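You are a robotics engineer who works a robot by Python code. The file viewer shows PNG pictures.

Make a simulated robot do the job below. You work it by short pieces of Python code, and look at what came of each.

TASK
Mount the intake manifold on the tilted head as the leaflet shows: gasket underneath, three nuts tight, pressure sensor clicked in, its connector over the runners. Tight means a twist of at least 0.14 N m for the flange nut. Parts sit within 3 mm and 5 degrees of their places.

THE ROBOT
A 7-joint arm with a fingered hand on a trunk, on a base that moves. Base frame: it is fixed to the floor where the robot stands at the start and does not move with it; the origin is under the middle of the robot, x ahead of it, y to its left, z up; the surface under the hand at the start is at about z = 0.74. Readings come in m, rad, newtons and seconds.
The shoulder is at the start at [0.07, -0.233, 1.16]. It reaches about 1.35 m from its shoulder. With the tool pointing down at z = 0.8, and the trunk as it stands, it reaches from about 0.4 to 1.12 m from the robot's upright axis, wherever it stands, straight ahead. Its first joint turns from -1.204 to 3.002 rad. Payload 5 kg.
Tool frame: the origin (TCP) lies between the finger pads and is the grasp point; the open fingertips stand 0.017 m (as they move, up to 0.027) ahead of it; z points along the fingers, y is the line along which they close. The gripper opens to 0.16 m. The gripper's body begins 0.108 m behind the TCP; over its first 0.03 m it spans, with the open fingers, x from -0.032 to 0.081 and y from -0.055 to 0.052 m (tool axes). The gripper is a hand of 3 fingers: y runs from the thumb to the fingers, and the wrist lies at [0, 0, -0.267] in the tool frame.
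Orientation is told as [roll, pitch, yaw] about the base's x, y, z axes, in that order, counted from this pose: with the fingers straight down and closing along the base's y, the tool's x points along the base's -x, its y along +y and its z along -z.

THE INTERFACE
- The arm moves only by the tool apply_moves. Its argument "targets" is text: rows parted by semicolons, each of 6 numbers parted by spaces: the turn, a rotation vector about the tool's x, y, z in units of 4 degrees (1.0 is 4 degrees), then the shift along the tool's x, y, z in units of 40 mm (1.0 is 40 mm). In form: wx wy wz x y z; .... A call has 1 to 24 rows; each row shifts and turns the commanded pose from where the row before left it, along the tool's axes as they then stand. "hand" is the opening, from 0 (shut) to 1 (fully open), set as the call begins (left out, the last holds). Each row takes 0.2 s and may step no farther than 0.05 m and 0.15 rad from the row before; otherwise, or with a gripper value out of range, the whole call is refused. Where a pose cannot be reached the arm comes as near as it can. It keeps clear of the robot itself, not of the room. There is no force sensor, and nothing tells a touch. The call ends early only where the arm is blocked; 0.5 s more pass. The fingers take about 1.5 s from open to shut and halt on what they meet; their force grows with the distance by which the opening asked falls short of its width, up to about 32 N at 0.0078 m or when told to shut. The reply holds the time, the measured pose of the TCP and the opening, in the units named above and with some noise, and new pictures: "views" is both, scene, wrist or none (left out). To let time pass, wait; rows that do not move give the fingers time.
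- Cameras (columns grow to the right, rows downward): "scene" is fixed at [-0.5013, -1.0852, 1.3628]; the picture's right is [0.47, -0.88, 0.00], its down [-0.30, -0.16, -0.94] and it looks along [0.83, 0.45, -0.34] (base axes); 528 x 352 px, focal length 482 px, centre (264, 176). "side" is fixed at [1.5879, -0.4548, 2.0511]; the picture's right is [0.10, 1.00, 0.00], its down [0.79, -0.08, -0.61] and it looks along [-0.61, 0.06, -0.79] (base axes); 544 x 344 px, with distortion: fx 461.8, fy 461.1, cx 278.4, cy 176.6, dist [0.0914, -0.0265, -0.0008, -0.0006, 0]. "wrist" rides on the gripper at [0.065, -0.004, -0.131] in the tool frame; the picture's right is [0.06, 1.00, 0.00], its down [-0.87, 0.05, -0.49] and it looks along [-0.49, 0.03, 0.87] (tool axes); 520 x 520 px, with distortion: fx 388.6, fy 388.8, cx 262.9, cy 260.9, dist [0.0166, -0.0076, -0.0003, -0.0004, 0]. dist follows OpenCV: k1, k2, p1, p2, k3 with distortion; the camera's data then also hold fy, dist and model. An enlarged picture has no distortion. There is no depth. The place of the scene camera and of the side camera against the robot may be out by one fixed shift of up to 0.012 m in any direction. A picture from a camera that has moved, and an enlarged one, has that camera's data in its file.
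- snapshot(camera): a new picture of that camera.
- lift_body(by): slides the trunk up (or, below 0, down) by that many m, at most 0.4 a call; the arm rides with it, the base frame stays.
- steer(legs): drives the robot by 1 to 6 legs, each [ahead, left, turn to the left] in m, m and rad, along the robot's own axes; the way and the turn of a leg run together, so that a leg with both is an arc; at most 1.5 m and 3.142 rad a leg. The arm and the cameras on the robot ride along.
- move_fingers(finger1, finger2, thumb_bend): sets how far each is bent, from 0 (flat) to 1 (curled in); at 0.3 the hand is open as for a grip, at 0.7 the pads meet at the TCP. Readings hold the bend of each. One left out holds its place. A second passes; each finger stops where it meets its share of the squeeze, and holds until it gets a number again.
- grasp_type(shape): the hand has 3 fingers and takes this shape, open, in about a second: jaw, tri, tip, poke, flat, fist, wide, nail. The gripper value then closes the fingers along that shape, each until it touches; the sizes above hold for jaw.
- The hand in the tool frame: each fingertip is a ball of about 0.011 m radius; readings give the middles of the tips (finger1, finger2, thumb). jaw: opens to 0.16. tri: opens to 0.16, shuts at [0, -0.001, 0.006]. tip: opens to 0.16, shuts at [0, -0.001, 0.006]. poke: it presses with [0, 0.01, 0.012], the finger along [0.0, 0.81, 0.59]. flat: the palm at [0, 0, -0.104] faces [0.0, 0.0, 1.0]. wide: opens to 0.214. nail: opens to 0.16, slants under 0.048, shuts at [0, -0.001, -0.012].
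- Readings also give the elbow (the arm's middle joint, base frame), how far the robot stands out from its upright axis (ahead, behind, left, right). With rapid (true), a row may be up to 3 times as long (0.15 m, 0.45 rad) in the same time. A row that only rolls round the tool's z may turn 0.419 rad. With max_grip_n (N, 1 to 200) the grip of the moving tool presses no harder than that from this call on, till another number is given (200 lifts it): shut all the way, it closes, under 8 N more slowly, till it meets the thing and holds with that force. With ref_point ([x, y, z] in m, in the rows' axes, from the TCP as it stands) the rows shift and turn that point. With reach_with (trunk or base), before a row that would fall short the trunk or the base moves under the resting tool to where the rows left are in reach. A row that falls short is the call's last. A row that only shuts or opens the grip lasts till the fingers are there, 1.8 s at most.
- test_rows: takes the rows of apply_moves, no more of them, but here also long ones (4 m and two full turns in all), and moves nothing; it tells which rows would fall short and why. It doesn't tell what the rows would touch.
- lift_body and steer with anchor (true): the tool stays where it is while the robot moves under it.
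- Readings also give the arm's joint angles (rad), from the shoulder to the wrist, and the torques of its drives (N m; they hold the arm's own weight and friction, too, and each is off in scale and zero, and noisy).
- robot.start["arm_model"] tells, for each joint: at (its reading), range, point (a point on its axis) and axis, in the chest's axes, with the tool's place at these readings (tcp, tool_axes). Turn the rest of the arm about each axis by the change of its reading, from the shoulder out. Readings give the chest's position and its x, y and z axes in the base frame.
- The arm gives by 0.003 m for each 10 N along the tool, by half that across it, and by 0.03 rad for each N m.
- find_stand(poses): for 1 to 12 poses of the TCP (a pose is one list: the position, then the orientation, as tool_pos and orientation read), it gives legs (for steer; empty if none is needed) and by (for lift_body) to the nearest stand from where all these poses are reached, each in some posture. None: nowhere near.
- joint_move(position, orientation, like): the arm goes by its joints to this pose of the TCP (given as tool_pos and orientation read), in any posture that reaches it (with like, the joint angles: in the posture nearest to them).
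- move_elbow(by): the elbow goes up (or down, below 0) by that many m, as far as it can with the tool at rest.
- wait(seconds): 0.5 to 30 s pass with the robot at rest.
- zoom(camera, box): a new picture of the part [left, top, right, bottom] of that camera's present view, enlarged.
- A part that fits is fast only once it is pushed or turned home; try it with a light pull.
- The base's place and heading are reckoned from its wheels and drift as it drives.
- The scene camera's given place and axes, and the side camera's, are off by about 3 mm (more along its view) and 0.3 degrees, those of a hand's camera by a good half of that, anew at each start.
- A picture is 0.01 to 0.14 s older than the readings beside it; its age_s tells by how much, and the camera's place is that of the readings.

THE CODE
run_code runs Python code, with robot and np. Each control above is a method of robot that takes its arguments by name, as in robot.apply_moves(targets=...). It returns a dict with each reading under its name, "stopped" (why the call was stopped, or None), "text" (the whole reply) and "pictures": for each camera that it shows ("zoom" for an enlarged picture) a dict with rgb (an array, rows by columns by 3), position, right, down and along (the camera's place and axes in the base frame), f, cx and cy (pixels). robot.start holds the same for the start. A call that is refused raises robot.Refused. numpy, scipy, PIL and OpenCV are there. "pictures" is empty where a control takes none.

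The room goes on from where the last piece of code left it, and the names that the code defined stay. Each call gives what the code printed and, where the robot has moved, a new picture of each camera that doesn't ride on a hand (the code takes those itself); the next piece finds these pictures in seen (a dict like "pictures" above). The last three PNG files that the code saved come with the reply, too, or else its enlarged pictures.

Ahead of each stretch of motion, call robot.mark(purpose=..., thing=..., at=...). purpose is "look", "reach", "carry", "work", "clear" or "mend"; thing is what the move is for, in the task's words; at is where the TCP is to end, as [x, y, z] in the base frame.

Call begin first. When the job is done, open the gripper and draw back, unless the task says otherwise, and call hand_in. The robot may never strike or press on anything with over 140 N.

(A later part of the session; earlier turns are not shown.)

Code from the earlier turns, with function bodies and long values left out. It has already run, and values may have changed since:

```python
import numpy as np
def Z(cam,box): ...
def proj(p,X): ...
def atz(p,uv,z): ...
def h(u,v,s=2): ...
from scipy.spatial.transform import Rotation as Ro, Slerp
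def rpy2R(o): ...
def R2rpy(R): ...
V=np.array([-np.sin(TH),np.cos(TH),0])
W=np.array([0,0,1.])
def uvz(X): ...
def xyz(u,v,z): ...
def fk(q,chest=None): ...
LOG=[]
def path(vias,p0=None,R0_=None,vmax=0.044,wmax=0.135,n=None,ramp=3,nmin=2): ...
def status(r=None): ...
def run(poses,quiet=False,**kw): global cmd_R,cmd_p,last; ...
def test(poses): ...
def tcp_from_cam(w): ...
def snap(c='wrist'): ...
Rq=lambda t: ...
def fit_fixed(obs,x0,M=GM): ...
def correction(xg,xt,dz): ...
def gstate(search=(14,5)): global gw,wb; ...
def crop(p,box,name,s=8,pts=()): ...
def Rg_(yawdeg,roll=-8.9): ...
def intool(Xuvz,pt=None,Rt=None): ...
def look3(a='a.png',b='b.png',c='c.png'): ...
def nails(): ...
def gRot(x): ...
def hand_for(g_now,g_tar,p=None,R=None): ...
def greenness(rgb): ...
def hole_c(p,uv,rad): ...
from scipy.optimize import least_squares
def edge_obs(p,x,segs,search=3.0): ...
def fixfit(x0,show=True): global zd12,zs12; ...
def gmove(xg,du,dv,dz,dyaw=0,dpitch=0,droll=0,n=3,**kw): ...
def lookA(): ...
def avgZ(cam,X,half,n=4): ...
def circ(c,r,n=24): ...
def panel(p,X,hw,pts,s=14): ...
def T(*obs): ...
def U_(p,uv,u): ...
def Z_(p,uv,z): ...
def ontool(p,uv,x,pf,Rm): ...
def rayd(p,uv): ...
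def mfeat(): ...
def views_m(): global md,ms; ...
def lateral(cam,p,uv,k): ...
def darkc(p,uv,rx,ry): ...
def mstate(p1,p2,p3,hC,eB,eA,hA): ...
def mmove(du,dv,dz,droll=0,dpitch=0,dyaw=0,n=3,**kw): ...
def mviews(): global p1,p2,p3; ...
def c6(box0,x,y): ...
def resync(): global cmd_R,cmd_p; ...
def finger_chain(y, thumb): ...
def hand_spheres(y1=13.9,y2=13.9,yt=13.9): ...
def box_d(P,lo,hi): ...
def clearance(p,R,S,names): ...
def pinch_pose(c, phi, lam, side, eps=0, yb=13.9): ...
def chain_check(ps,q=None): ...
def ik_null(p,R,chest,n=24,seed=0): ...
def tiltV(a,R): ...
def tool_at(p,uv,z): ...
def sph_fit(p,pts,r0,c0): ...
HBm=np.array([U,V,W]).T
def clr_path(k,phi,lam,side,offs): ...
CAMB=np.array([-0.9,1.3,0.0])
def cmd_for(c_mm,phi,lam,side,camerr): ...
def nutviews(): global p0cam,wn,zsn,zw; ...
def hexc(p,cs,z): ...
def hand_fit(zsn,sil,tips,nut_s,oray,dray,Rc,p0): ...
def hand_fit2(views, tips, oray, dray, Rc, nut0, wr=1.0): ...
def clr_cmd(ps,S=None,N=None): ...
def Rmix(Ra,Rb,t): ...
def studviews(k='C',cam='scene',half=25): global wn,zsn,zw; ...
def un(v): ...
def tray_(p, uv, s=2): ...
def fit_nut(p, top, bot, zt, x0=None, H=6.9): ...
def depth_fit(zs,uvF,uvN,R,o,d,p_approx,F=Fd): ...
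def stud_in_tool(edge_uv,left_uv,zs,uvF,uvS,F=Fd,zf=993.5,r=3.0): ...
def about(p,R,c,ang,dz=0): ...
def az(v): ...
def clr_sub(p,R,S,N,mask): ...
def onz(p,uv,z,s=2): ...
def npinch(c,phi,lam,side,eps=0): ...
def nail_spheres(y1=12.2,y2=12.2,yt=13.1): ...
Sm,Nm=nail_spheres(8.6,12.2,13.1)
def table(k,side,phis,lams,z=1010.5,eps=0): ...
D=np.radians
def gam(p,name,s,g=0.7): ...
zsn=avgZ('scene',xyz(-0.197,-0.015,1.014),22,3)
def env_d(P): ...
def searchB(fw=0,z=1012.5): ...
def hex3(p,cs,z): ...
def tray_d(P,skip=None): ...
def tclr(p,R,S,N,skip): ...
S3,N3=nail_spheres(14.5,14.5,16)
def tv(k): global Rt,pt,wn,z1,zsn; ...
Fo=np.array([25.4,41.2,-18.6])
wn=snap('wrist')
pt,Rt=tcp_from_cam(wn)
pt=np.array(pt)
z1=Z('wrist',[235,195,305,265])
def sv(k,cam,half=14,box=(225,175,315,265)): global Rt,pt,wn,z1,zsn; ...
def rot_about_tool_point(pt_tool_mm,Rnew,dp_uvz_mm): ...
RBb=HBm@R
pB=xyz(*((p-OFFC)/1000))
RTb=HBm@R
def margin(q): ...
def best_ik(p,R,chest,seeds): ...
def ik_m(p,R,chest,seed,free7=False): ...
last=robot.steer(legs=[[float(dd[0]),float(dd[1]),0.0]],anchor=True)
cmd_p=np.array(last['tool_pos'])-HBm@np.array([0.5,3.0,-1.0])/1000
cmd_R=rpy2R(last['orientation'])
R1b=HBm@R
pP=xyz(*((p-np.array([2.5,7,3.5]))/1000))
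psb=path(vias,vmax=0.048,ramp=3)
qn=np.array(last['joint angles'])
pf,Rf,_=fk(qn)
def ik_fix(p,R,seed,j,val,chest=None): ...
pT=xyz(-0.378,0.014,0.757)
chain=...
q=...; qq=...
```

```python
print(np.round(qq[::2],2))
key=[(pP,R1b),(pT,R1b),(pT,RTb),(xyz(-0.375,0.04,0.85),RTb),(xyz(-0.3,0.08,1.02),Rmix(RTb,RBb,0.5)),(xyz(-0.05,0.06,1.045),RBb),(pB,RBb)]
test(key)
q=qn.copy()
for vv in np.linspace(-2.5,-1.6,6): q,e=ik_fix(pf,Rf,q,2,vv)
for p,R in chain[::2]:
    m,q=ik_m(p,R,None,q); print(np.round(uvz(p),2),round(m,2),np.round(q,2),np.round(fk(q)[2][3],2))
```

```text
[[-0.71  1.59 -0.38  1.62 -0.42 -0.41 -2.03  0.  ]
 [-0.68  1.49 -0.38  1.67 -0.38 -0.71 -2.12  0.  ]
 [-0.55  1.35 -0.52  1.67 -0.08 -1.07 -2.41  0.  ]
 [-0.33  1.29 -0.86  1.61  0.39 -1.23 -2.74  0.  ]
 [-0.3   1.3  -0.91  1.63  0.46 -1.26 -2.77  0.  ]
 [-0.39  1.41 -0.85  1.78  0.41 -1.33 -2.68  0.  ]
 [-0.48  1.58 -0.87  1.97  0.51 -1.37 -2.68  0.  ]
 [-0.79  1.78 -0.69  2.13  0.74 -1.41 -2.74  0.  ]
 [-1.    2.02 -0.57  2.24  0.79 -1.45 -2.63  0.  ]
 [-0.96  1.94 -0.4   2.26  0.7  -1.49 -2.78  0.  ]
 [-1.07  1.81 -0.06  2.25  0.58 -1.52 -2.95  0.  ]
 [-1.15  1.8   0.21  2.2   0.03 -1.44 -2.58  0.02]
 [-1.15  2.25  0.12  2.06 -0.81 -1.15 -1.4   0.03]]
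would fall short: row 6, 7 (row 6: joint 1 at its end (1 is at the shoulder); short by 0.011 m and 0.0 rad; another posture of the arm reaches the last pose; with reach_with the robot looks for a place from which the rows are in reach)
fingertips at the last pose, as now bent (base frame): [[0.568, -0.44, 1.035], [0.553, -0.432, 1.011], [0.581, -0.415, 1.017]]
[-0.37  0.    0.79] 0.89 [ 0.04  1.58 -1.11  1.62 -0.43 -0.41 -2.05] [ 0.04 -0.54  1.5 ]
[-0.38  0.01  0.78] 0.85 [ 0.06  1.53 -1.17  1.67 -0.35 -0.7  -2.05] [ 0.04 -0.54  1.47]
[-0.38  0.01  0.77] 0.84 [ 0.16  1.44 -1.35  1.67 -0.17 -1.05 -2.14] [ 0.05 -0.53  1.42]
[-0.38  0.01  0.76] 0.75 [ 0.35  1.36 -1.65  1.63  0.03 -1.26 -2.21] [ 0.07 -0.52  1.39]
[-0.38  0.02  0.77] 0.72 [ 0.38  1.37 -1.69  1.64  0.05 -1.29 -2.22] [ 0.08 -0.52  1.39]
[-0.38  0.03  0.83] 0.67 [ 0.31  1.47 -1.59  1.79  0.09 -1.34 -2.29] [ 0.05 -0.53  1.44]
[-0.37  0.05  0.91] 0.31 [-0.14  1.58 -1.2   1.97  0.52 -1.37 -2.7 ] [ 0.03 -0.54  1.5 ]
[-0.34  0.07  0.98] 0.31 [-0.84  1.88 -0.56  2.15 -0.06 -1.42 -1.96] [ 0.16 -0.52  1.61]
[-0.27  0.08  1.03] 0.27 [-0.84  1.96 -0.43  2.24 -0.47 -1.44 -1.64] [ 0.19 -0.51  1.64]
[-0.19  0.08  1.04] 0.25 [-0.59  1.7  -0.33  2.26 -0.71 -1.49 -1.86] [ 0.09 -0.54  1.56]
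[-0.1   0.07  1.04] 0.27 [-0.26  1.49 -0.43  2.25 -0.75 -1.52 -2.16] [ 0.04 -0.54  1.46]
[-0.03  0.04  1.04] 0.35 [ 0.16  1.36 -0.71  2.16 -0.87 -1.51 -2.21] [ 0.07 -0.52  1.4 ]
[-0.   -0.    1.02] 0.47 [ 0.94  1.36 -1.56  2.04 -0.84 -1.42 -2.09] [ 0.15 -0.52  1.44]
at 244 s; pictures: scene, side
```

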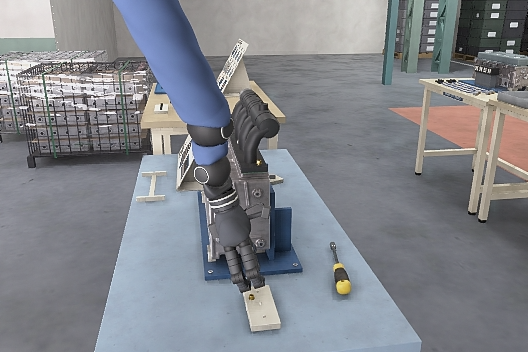

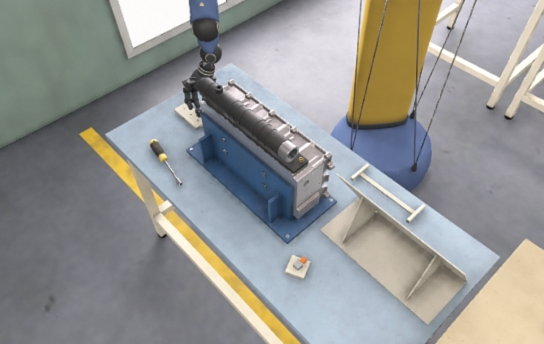

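```python
robot.mark(purpose='reach',thing='flange nut',at=[float(x) for x in pP])
last=robot.move_elbow(by=0.01); LOG.append({k:v for k,v in last.items() if k!='pictures'}); print(last['text'][:300]); status(); tv(1)
```

```text
clock: 246.8
tool_pos: [0.2724, -0.6503, 0.7868]
orientation: [0.102, 0.336, 2.064]
width: 0.0079
shape: nail
bend: [0.73, 0.73, 0.59]
fingertips: [[0.0148, 0.014, -0.0113], [-0.0148, 0.0146, -0.0117], [-0.0005, -0.0156, -0.013]]
joint angles: [1.436, 1.604, -2.468, 1.628, -0.464, -0.394, -2.073]
jo
t 246.8 stopped None uvz [-0.3725  0.0047  0.7868] rpy [  5.84  19.25 118.26] w 0.0079 | err mm [ 1.65  3.56 -0.84] deg [-0.1   0.07  0.05]
   q [1.436, 1.604, -2.468, 1.628, -0.464, -0.394, -2.073] elbow [0.0299, -0.5349, 1.5041] trunk [-0.924, 0.016]
   tips [[0.0148, 0.014, -0.0113], [-0.0148, 0.0146, -0.0117], [-0.0005, -0.0156, -0.013]] tau [8.98, 6.59, 11.07, -0.02, 0.63, -0.97, -0.01]
cam tcp [-374.1097    2.7459  787.3136] [  5.8443  19.2754 118.2456]
at 247 s; pictures: scene, side, a.png, b.png
```

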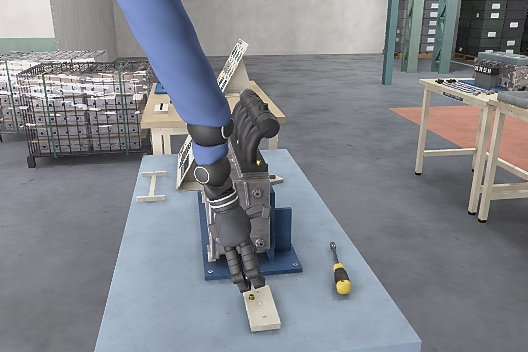

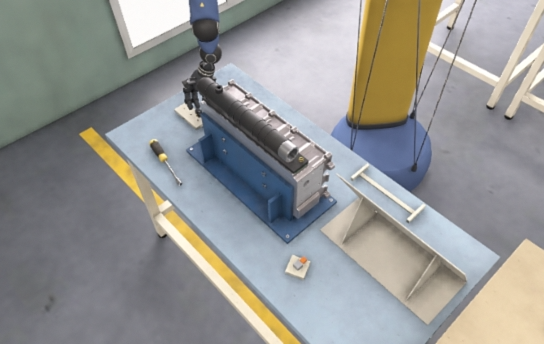

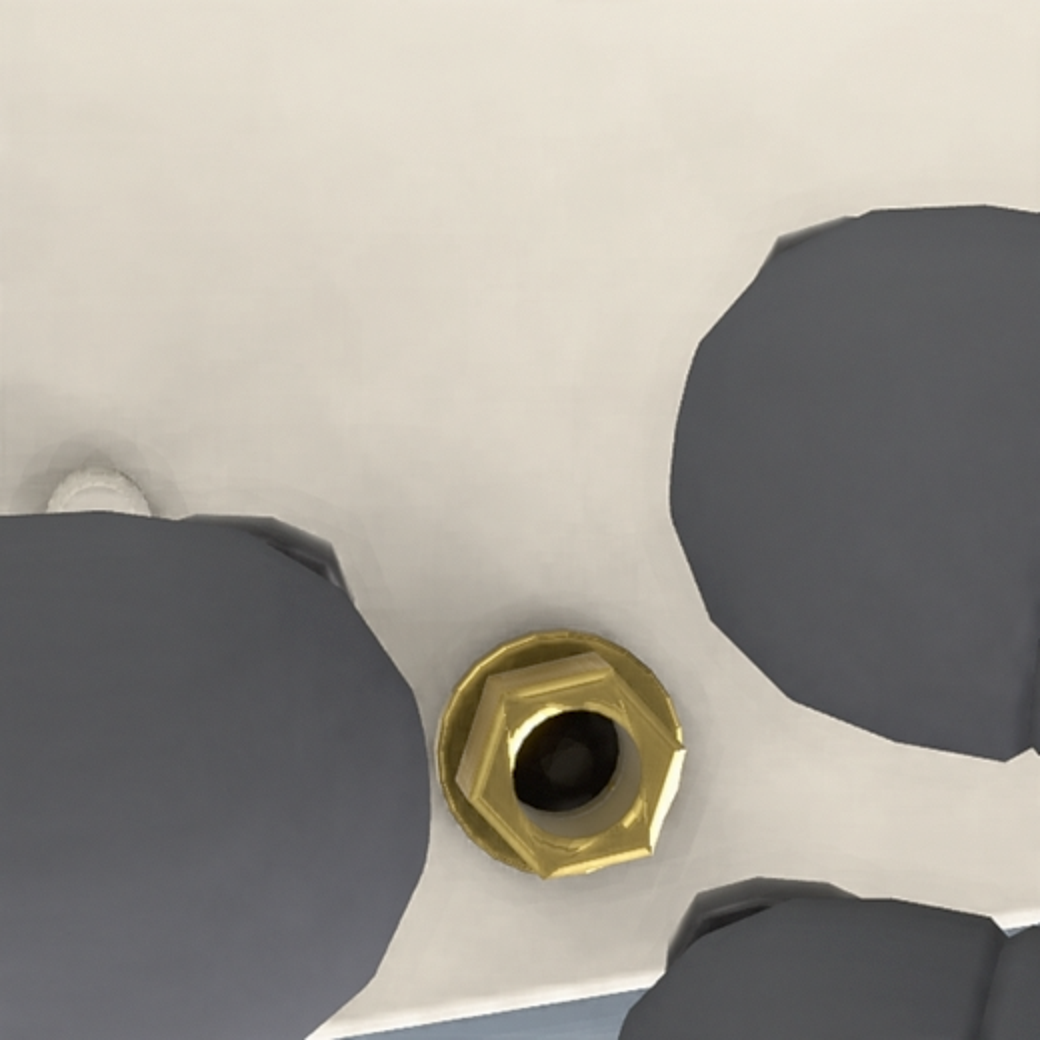

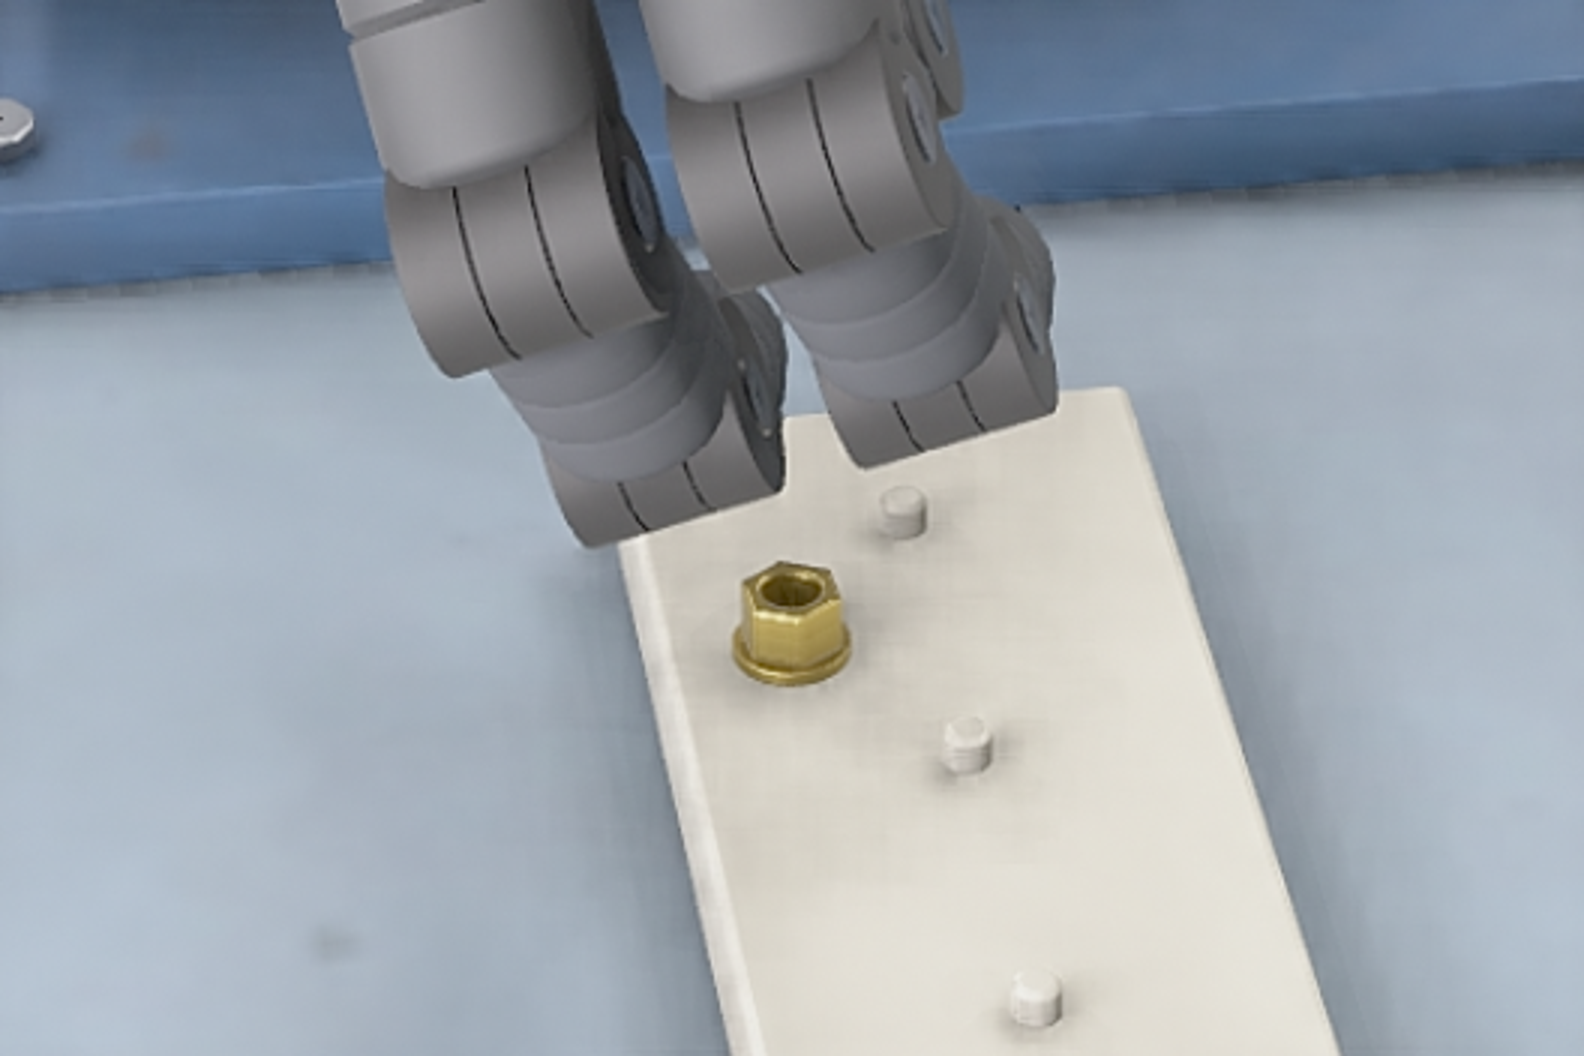

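```python
ch1=path([(pP,R1b),(pT,R1b),(pT,RTb)]); print(np.round(chain_check(ch1)[::2],2))
hx,an=hexc(z1,[(504,700),(612,672),(686,749),(652,855),(544,879),(471,802)],0.7600); print(hx,an+30)
Nt=xyz(hx[0]/1000,hx[1]/1000,0.7600); oc=np.array(z1['position'])
N0,rs,tw=depth_fit(zsn,(1031,315),(790,589),rpy2R(last['orientation']),Rt.T@(oc-pt)*1000,un(Rt.T@(Nt-oc)),np.array(last['tool_pos'])+xyz(0.003,0.004,0.0025)-xyz(0,0,0),Fo)
print('nut top in tool',N0,rs,'cam frame',uvz(pt+Rt@N0/1000)*1000,'tool fixed',uvz(tw)*1000)
want=np.array([-7.5,-0.2,-1.0])+CAMB+Rt.T@W*2.3
mv=HBm.T@Rt@(N0-want); print('move',mv)
e1_,e2_=[uvz(atz(z1,h(*c),uvz(pt+Rt@N0/1000)[2]-0.0086))*1000 for c in ((330,1039),(645,988))]; print(e1_,e2_)
```

```text
[[ 1.41  1.56 -2.49  1.59 -0.43 -0.37 -2.05  0.  ]
 [ 1.34  1.5  -2.54  1.62 -0.32 -0.51 -1.98  0.  ]
 [ 1.24  1.4  -2.57  1.66 -0.25 -0.86 -1.87  0.  ]
 [ 1.08  1.28 -2.49  1.63 -0.33 -1.15 -1.68  0.  ]
 [ 0.99  1.24 -2.4   1.61 -0.41 -1.25 -1.6   0.  ]]
[-379.9562   13.9211    5.7408] 35.181040881823904
nut top in tool [-17.601    5.0834  21.2867] [-0.0504 -0.2154 -0.0345] cam frame [-379.7216   13.5457  762.003 ] tool fixed [-368.2811    5.247   792.0426]
move [ -5.9225   2.452  -25.8825]
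[-365.3584   27.4609  753.403 ] [-382.8404   27.3616  753.403 ]
at 247 s; pictures: none, as the robot has not moved
```

```python
tgt=cmd_p+HBm@np.array([-5.9,2.5,-25.6])/1000
robot.mark(purpose='reach',thing='flange nut',at=[float(x) for x in tgt])
run(path([(cmd_p+HBm@np.array([-5.6,2.4,-13])/1000,cmd_R),(tgt,cmd_R)],n=5))
def tv(k,box=(215,195,315,295),cen=None):
    global wn,z1,zsn,pt,Rt
    wn=snap('wrist'); pt,Rt=tcp_from_cam(wn); pt=np.array(pt)
    z1=Z('wrist',list(box)); gam(z1,'a.png',2,0.8)
    zsn=avgZ('scene',xyz(-0.3702,0.0154,0.7719),27,2); gam(zsn,'b.png',3)
    print('cam tcp',uvz(pt)*1000,np.degrees(R2rpy(Rt)))
tv(1)
```

```text
t 248.2 stopped None uvz [-0.3791  0.0056  0.7611] rpy [  5.84  19.25 118.26] w 0.0079 | err mm [ 0.94  1.94 -0.94] deg [-0.1   0.07  0.05]
   q [1.356, 1.553, -2.471, 1.595, -0.393, -0.377, -2.04] elbow [0.0561, -0.5338, 1.4952] trunk [-0.924, 0.016]
   tips [[0.0148, 0.014, -0.0113], [-0.0148, 0.0146, -0.0117], [-0.0005, -0.0156, -0.013]] tau [8.51, 11.1, 7.71, -0.64, 0.5, -0.86, 0.23]
cam tcp [-379.1027    5.3225  761.1047] [  5.9027  19.3552 118.3224]
at 248 s; pictures: scene, side, a.png, b.png
```

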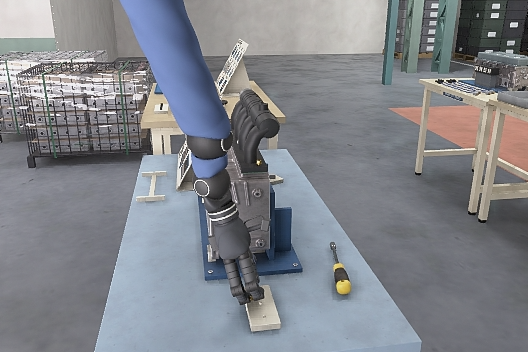

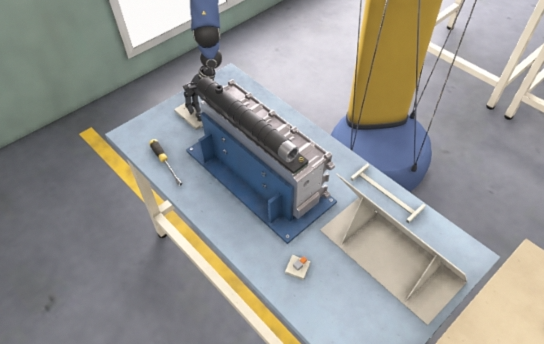

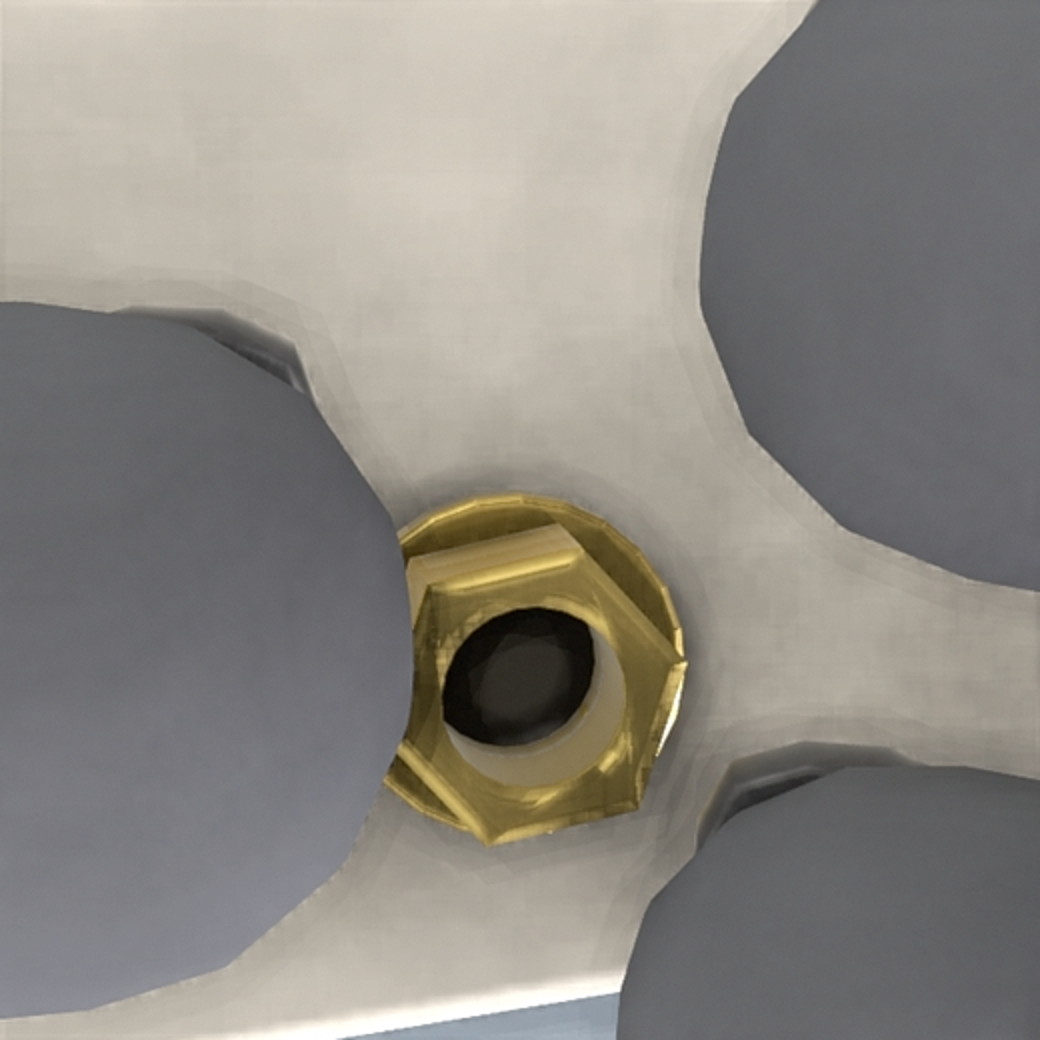

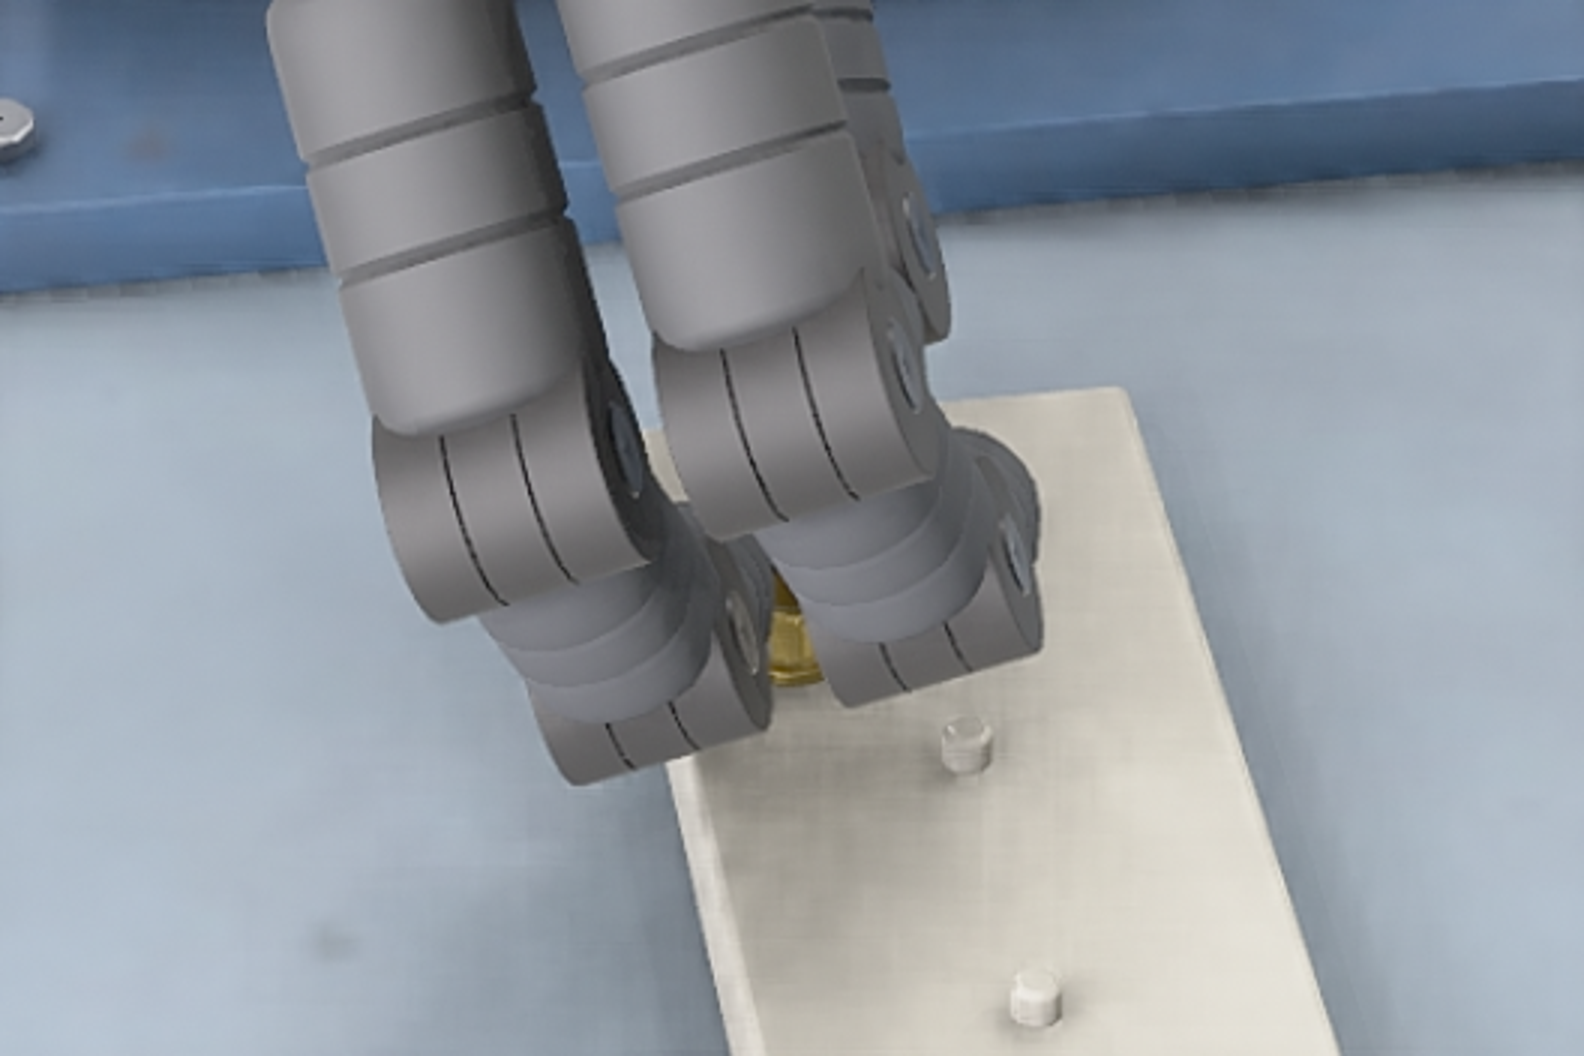

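```python
run([(cmd_p,cmd_R)],hand=0,max_grip_n=3,quiet=True)
tgt=cmd_p+V*0.0075
robot.mark(purpose='carry',thing='flange nut',at=[float(x) for x in tgt])
run([(cmd_p+V*a+W*b,cmd_R) for a,b in ((0.0015,0.0003),(0.004,0.0005),(0.0065,0.0003),(0.0075,0))]); tv(1)
```

```text
t 250.7 stopped None uvz [-0.38    0.0133  0.7621] rpy [  5.84  19.25 118.26] w 0.0002 | err mm [0.02 2.17 0.06] deg [-0.1   0.07  0.05]
   q [1.353, 1.56, -2.47, 1.607, -0.389, -0.387, -2.04] elbow [0.0496, -0.5338, 1.4961] trunk [-0.921, 0.019]
   tips [[0.0148, 0.0083, -0.0128], [-0.0151, 0.0121, -0.0109], [-0.0001, -0.0134, -0.0129]] tau [10.62, 11.19, 8.32, -0.53, 0.49, -0.45, 0.04]
cam tcp [-380.9824   11.5143  761.439 ] [  5.9206  19.2644 118.2933]
at 251 s; pictures: scene, side, a.png, b.png
```

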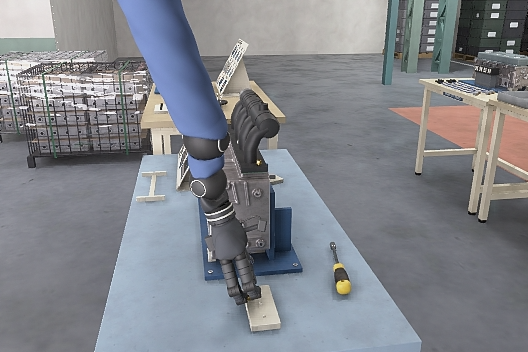

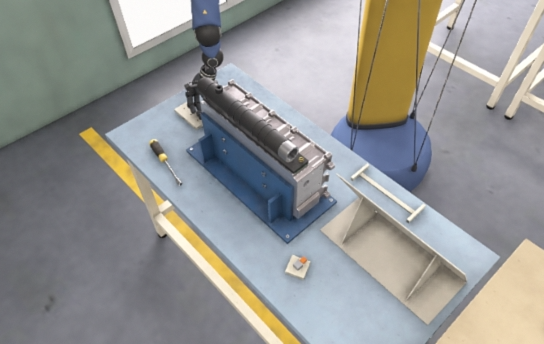

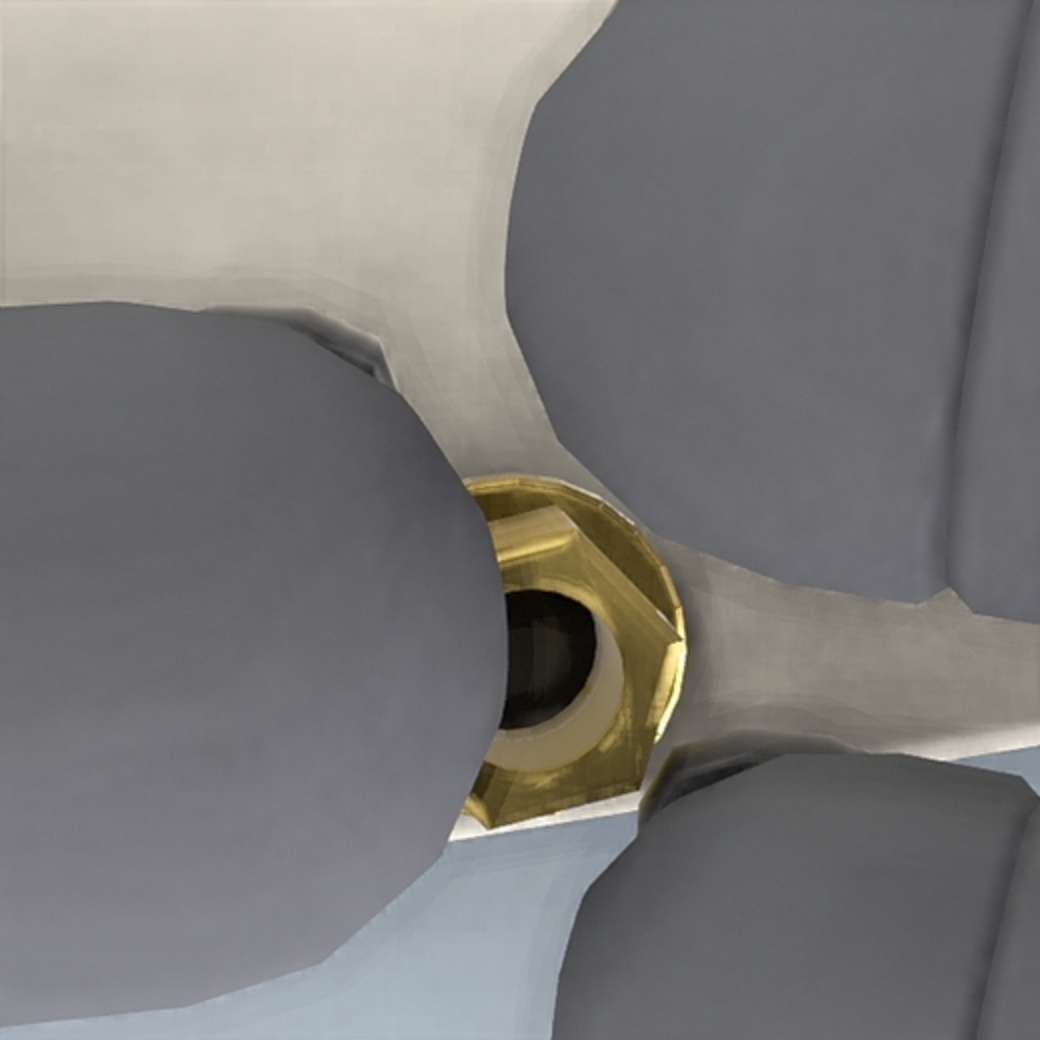

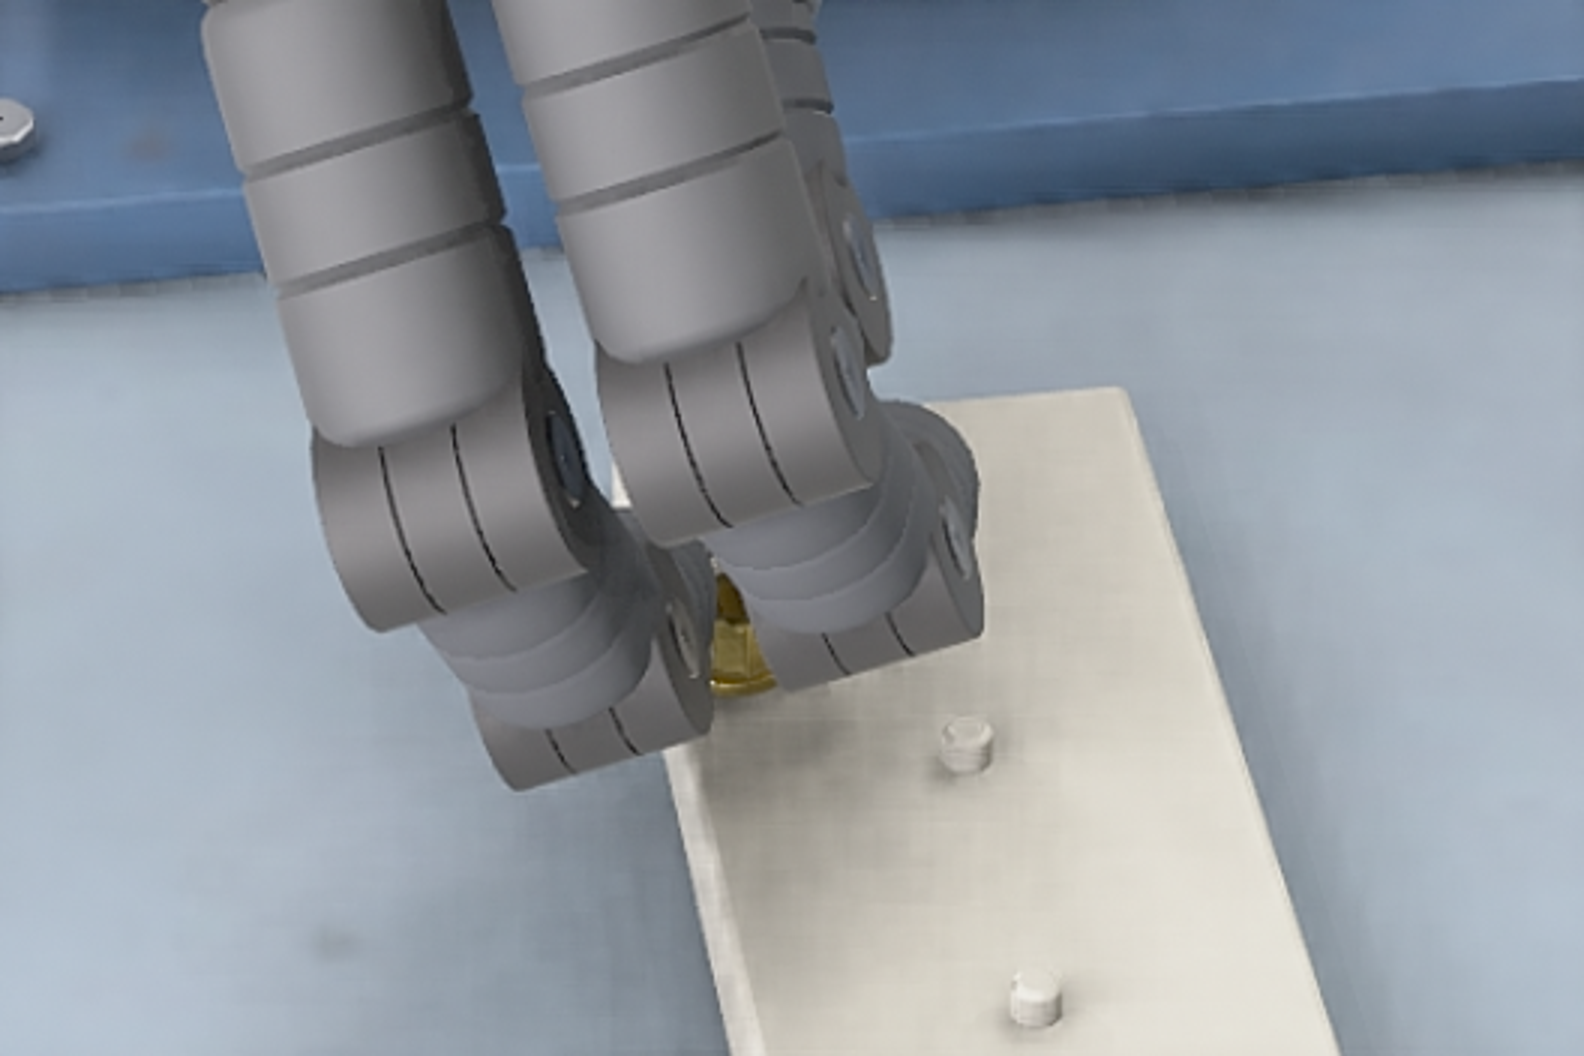

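```python
run([(cmd_p+V*0.0012-W*0.0003,cmd_R)],quiet=True)
m_=np.array([-7.5,-0.2,-1.0])
p,R=npinch((0,0,0),155,57,-1); RTb=HBm@R
pa=cmd_p.copy(); Ra=cmd_R.copy(); cp=pa+Ra@m_/1000
fwv=HBm@np.array([np.cos(D(65)),np.sin(D(65)),0])
ps=[(pa,Ra)]*2
for t,dz,fw in zip((0,0.06,0.22,0.42,0.62,0.8,0.94,1),(1.5,4.5,6.5,7,7,7,6.5,6),(0,0,0.3,0.6,1,1.3,1.5,1.5)):
    R=Rmix(Ra,RTb,t); ps.append((cp+W*dz/1000+fwv*fw/1000-R@m_/1000,R))
robot.mark(purpose='reach',thing='flange nut',at=[float(x) for x in ps[-1][0]])
run(ps,hand=0.008/0.16); tv(1)
```

```text
t 254.2 stopped None uvz [-0.3772  0.018   0.7728] rpy [ 22.52  53.69 129.6 ] w 0.0083 | err mm [1.04 2.14 1.05] deg [ 0.21 -0.19  0.02]
   q [0.86, 1.381, -2.21, 1.689, -0.106, -1.236, -1.993] elbow [0.1151, -0.5206, 1.4238] trunk [-0.921, 0.019]
   tips [[0.0153, 0.0145, -0.0108], [-0.0153, 0.0142, -0.0121], [0.0003, -0.0169, -0.0132]] tau [11.53, 29.78, 4.27, 3.21, 0.6, -1.52, 0.2]
cam tcp [-379.0536   16.2523  770.9271] [ 22.5028  53.7544 129.5599]
at 254 s; pictures: scene, side, a.png, b.png
```

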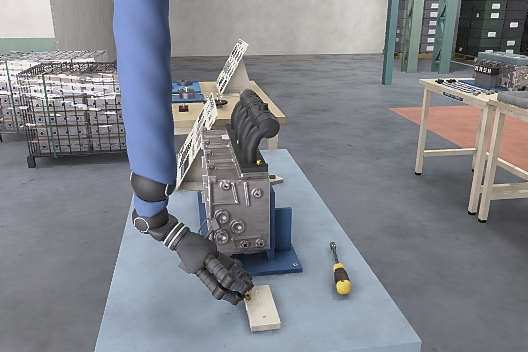

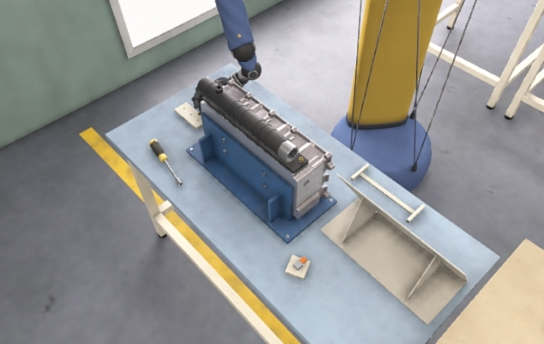

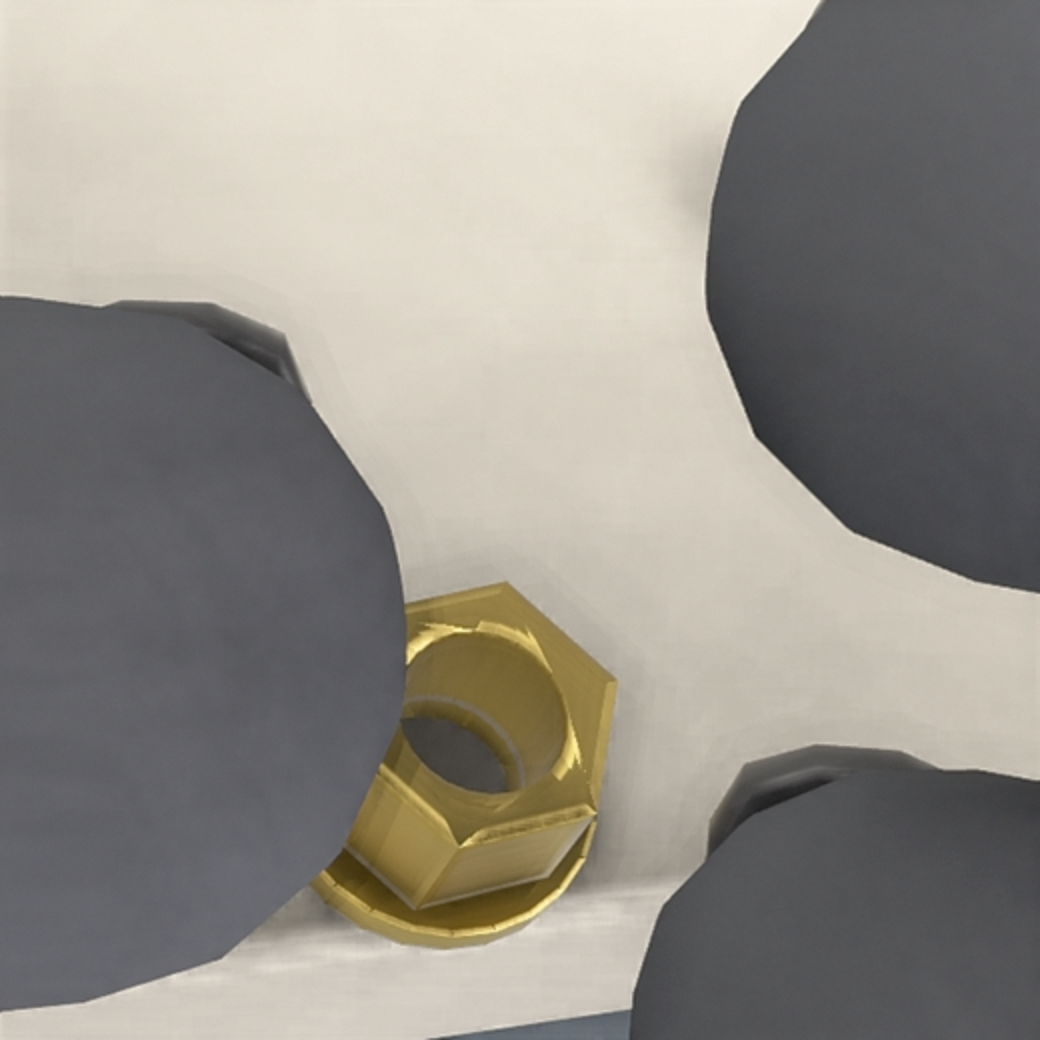

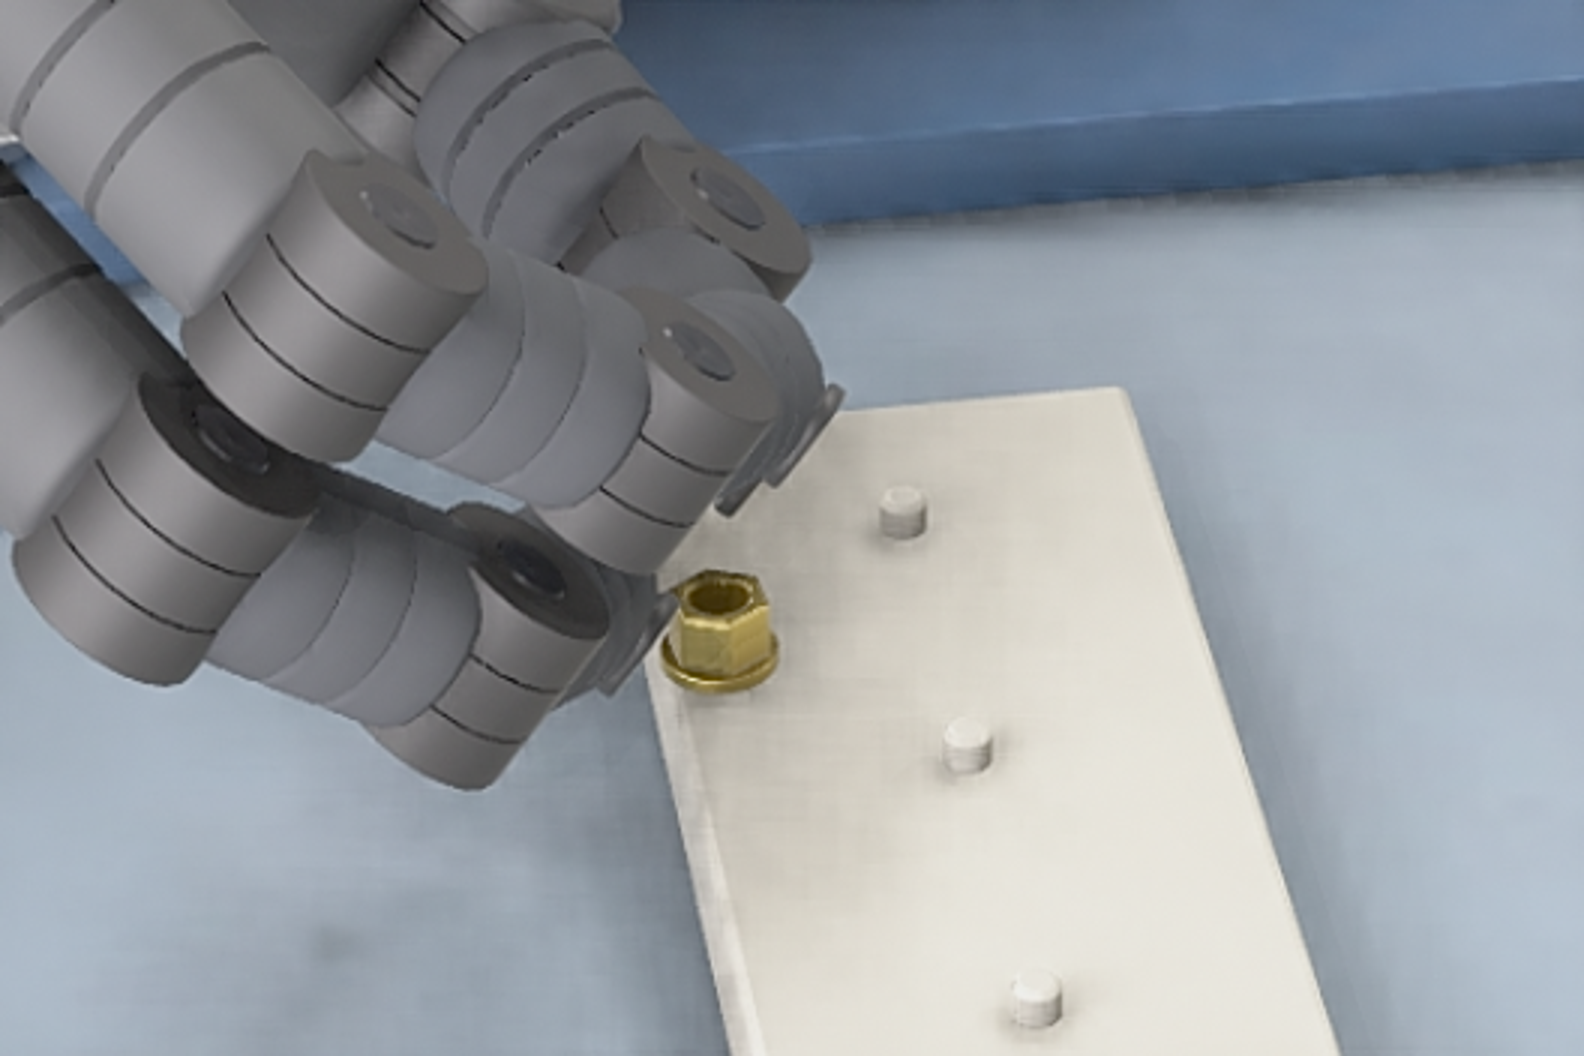

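```python
hx,an=hexc(z1,[(505,583),(617,682),(595,812),(460,843)],0.7610); print(hx,an+30)
Nt=xyz(hx[0]/1000,hx[1]/1000,0.7610); oc=np.array(z1['position']); Rr=rpy2R(last['orientation'])
o,d=tray_(z1,(483,711))
N0,rs,tw=depth_fit(zsn,(700,350),(720,597),Rr,o,d,np.array(last['tool_pos'])+xyz(0.009,0.002,0.002)-xyz(0,0,0),Fo)
print('nut top in tool',N0,rs,'cam frame',uvz(pt+Rt@N0/1000)*1000,'tool fixed',uvz(tw)*1000)
for zn in (-2,-1,0):
    print(zn,[np.round(proj(zsn,tw+Rr@(np.array(c)+CAMB)/1000)*3+1) for c in ((-6.5,-12.5,zn),(6.5,-12.5,zn),(8.5,11,zn),(21.5,11,zn),(-8.5,11,zn),(-21.5,11,zn))])
want=m_+CAMB+Rt.T@(W*1.9-fwv*1.2)
mv=HBm.T@Rt@(N0-want); print('move',mv)
p=uvz(tw)*1000+HBm.T@Rr@CAMB+mv; print(tclr(p,HBm.T@Rr,S3,N3,(1,2)),tclr(p,HBm.T@Rr,Sm,Nm,(1,2)))
```

```text
[-380.123    21.5569    5.6399] 36.580813867915566
nut top in tool [-11.7499   0.1509   2.8118] [ 0.013  -0.1014  0.0366] cam frame [-380.4698   21.0968  759.9492] tool fixed [-368.3898   18.5905  774.8256]
-2 [array([725., 504.]), array([792., 415.]), array([771., 476.]), array([840., 385.]), array([681., 594.]), array([612., 684.])]
-1 [array([732., 509.]), array([799., 421.]), array([778., 481.]), array([847., 391.]), array([688., 600.]), array([620., 689.])]
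0 [array([739., 515.]), array([807., 426.]), array([786., 487.]), array([855., 396.]), array([696., 605.]), array([627., 695.])]
move [-0.027  -0.0879 -6.8985]
{'tray': (1.2, 'th1'), 'table': (8.8, 'f2n'), 'pin': (13.9, 'thn')} {'tray': (1.4, 'f2n'), 'table': (8.2, 'f2n'), 'pin': (14.5, 'th0')}
at 254 s; pictures: none, as the robot has not moved
```

```python
tgt=cmd_p-W*0.0069-fwv*0.0004
robot.mark(purpose='reach',thing='flange nut',at=[float(x) for x in tgt])
run(path([(tgt,cmd_R)],n=3)); tv(1)
```

```text
t 255.3 stopped None uvz [-0.3774  0.0173  0.7651] rpy [ 22.23  53.63 129.43] w 0.0083 | err mm [1.09 1.85 0.25] deg [ 0.36 -0.29  0.08]
   q [0.848, 1.367, -2.21, 1.672, -0.108, -1.229, -1.979] elbow [0.1231, -0.5178, 1.4201] trunk [-0.921, 0.019]
   tips [[0.0148, 0.0154, -0.0114], [-0.0153, 0.0142, -0.0121], [-0.0006, -0.0156, -0.0131]] tau [13.62, 29.06, 2.53, 2.6, 0.39, -1.04, 0.16]
cam tcp [-378.0453   14.9556  763.7352] [ 22.3819  53.8285 129.4388]
at 255 s; pictures: scene, side, a.png, b.png
```

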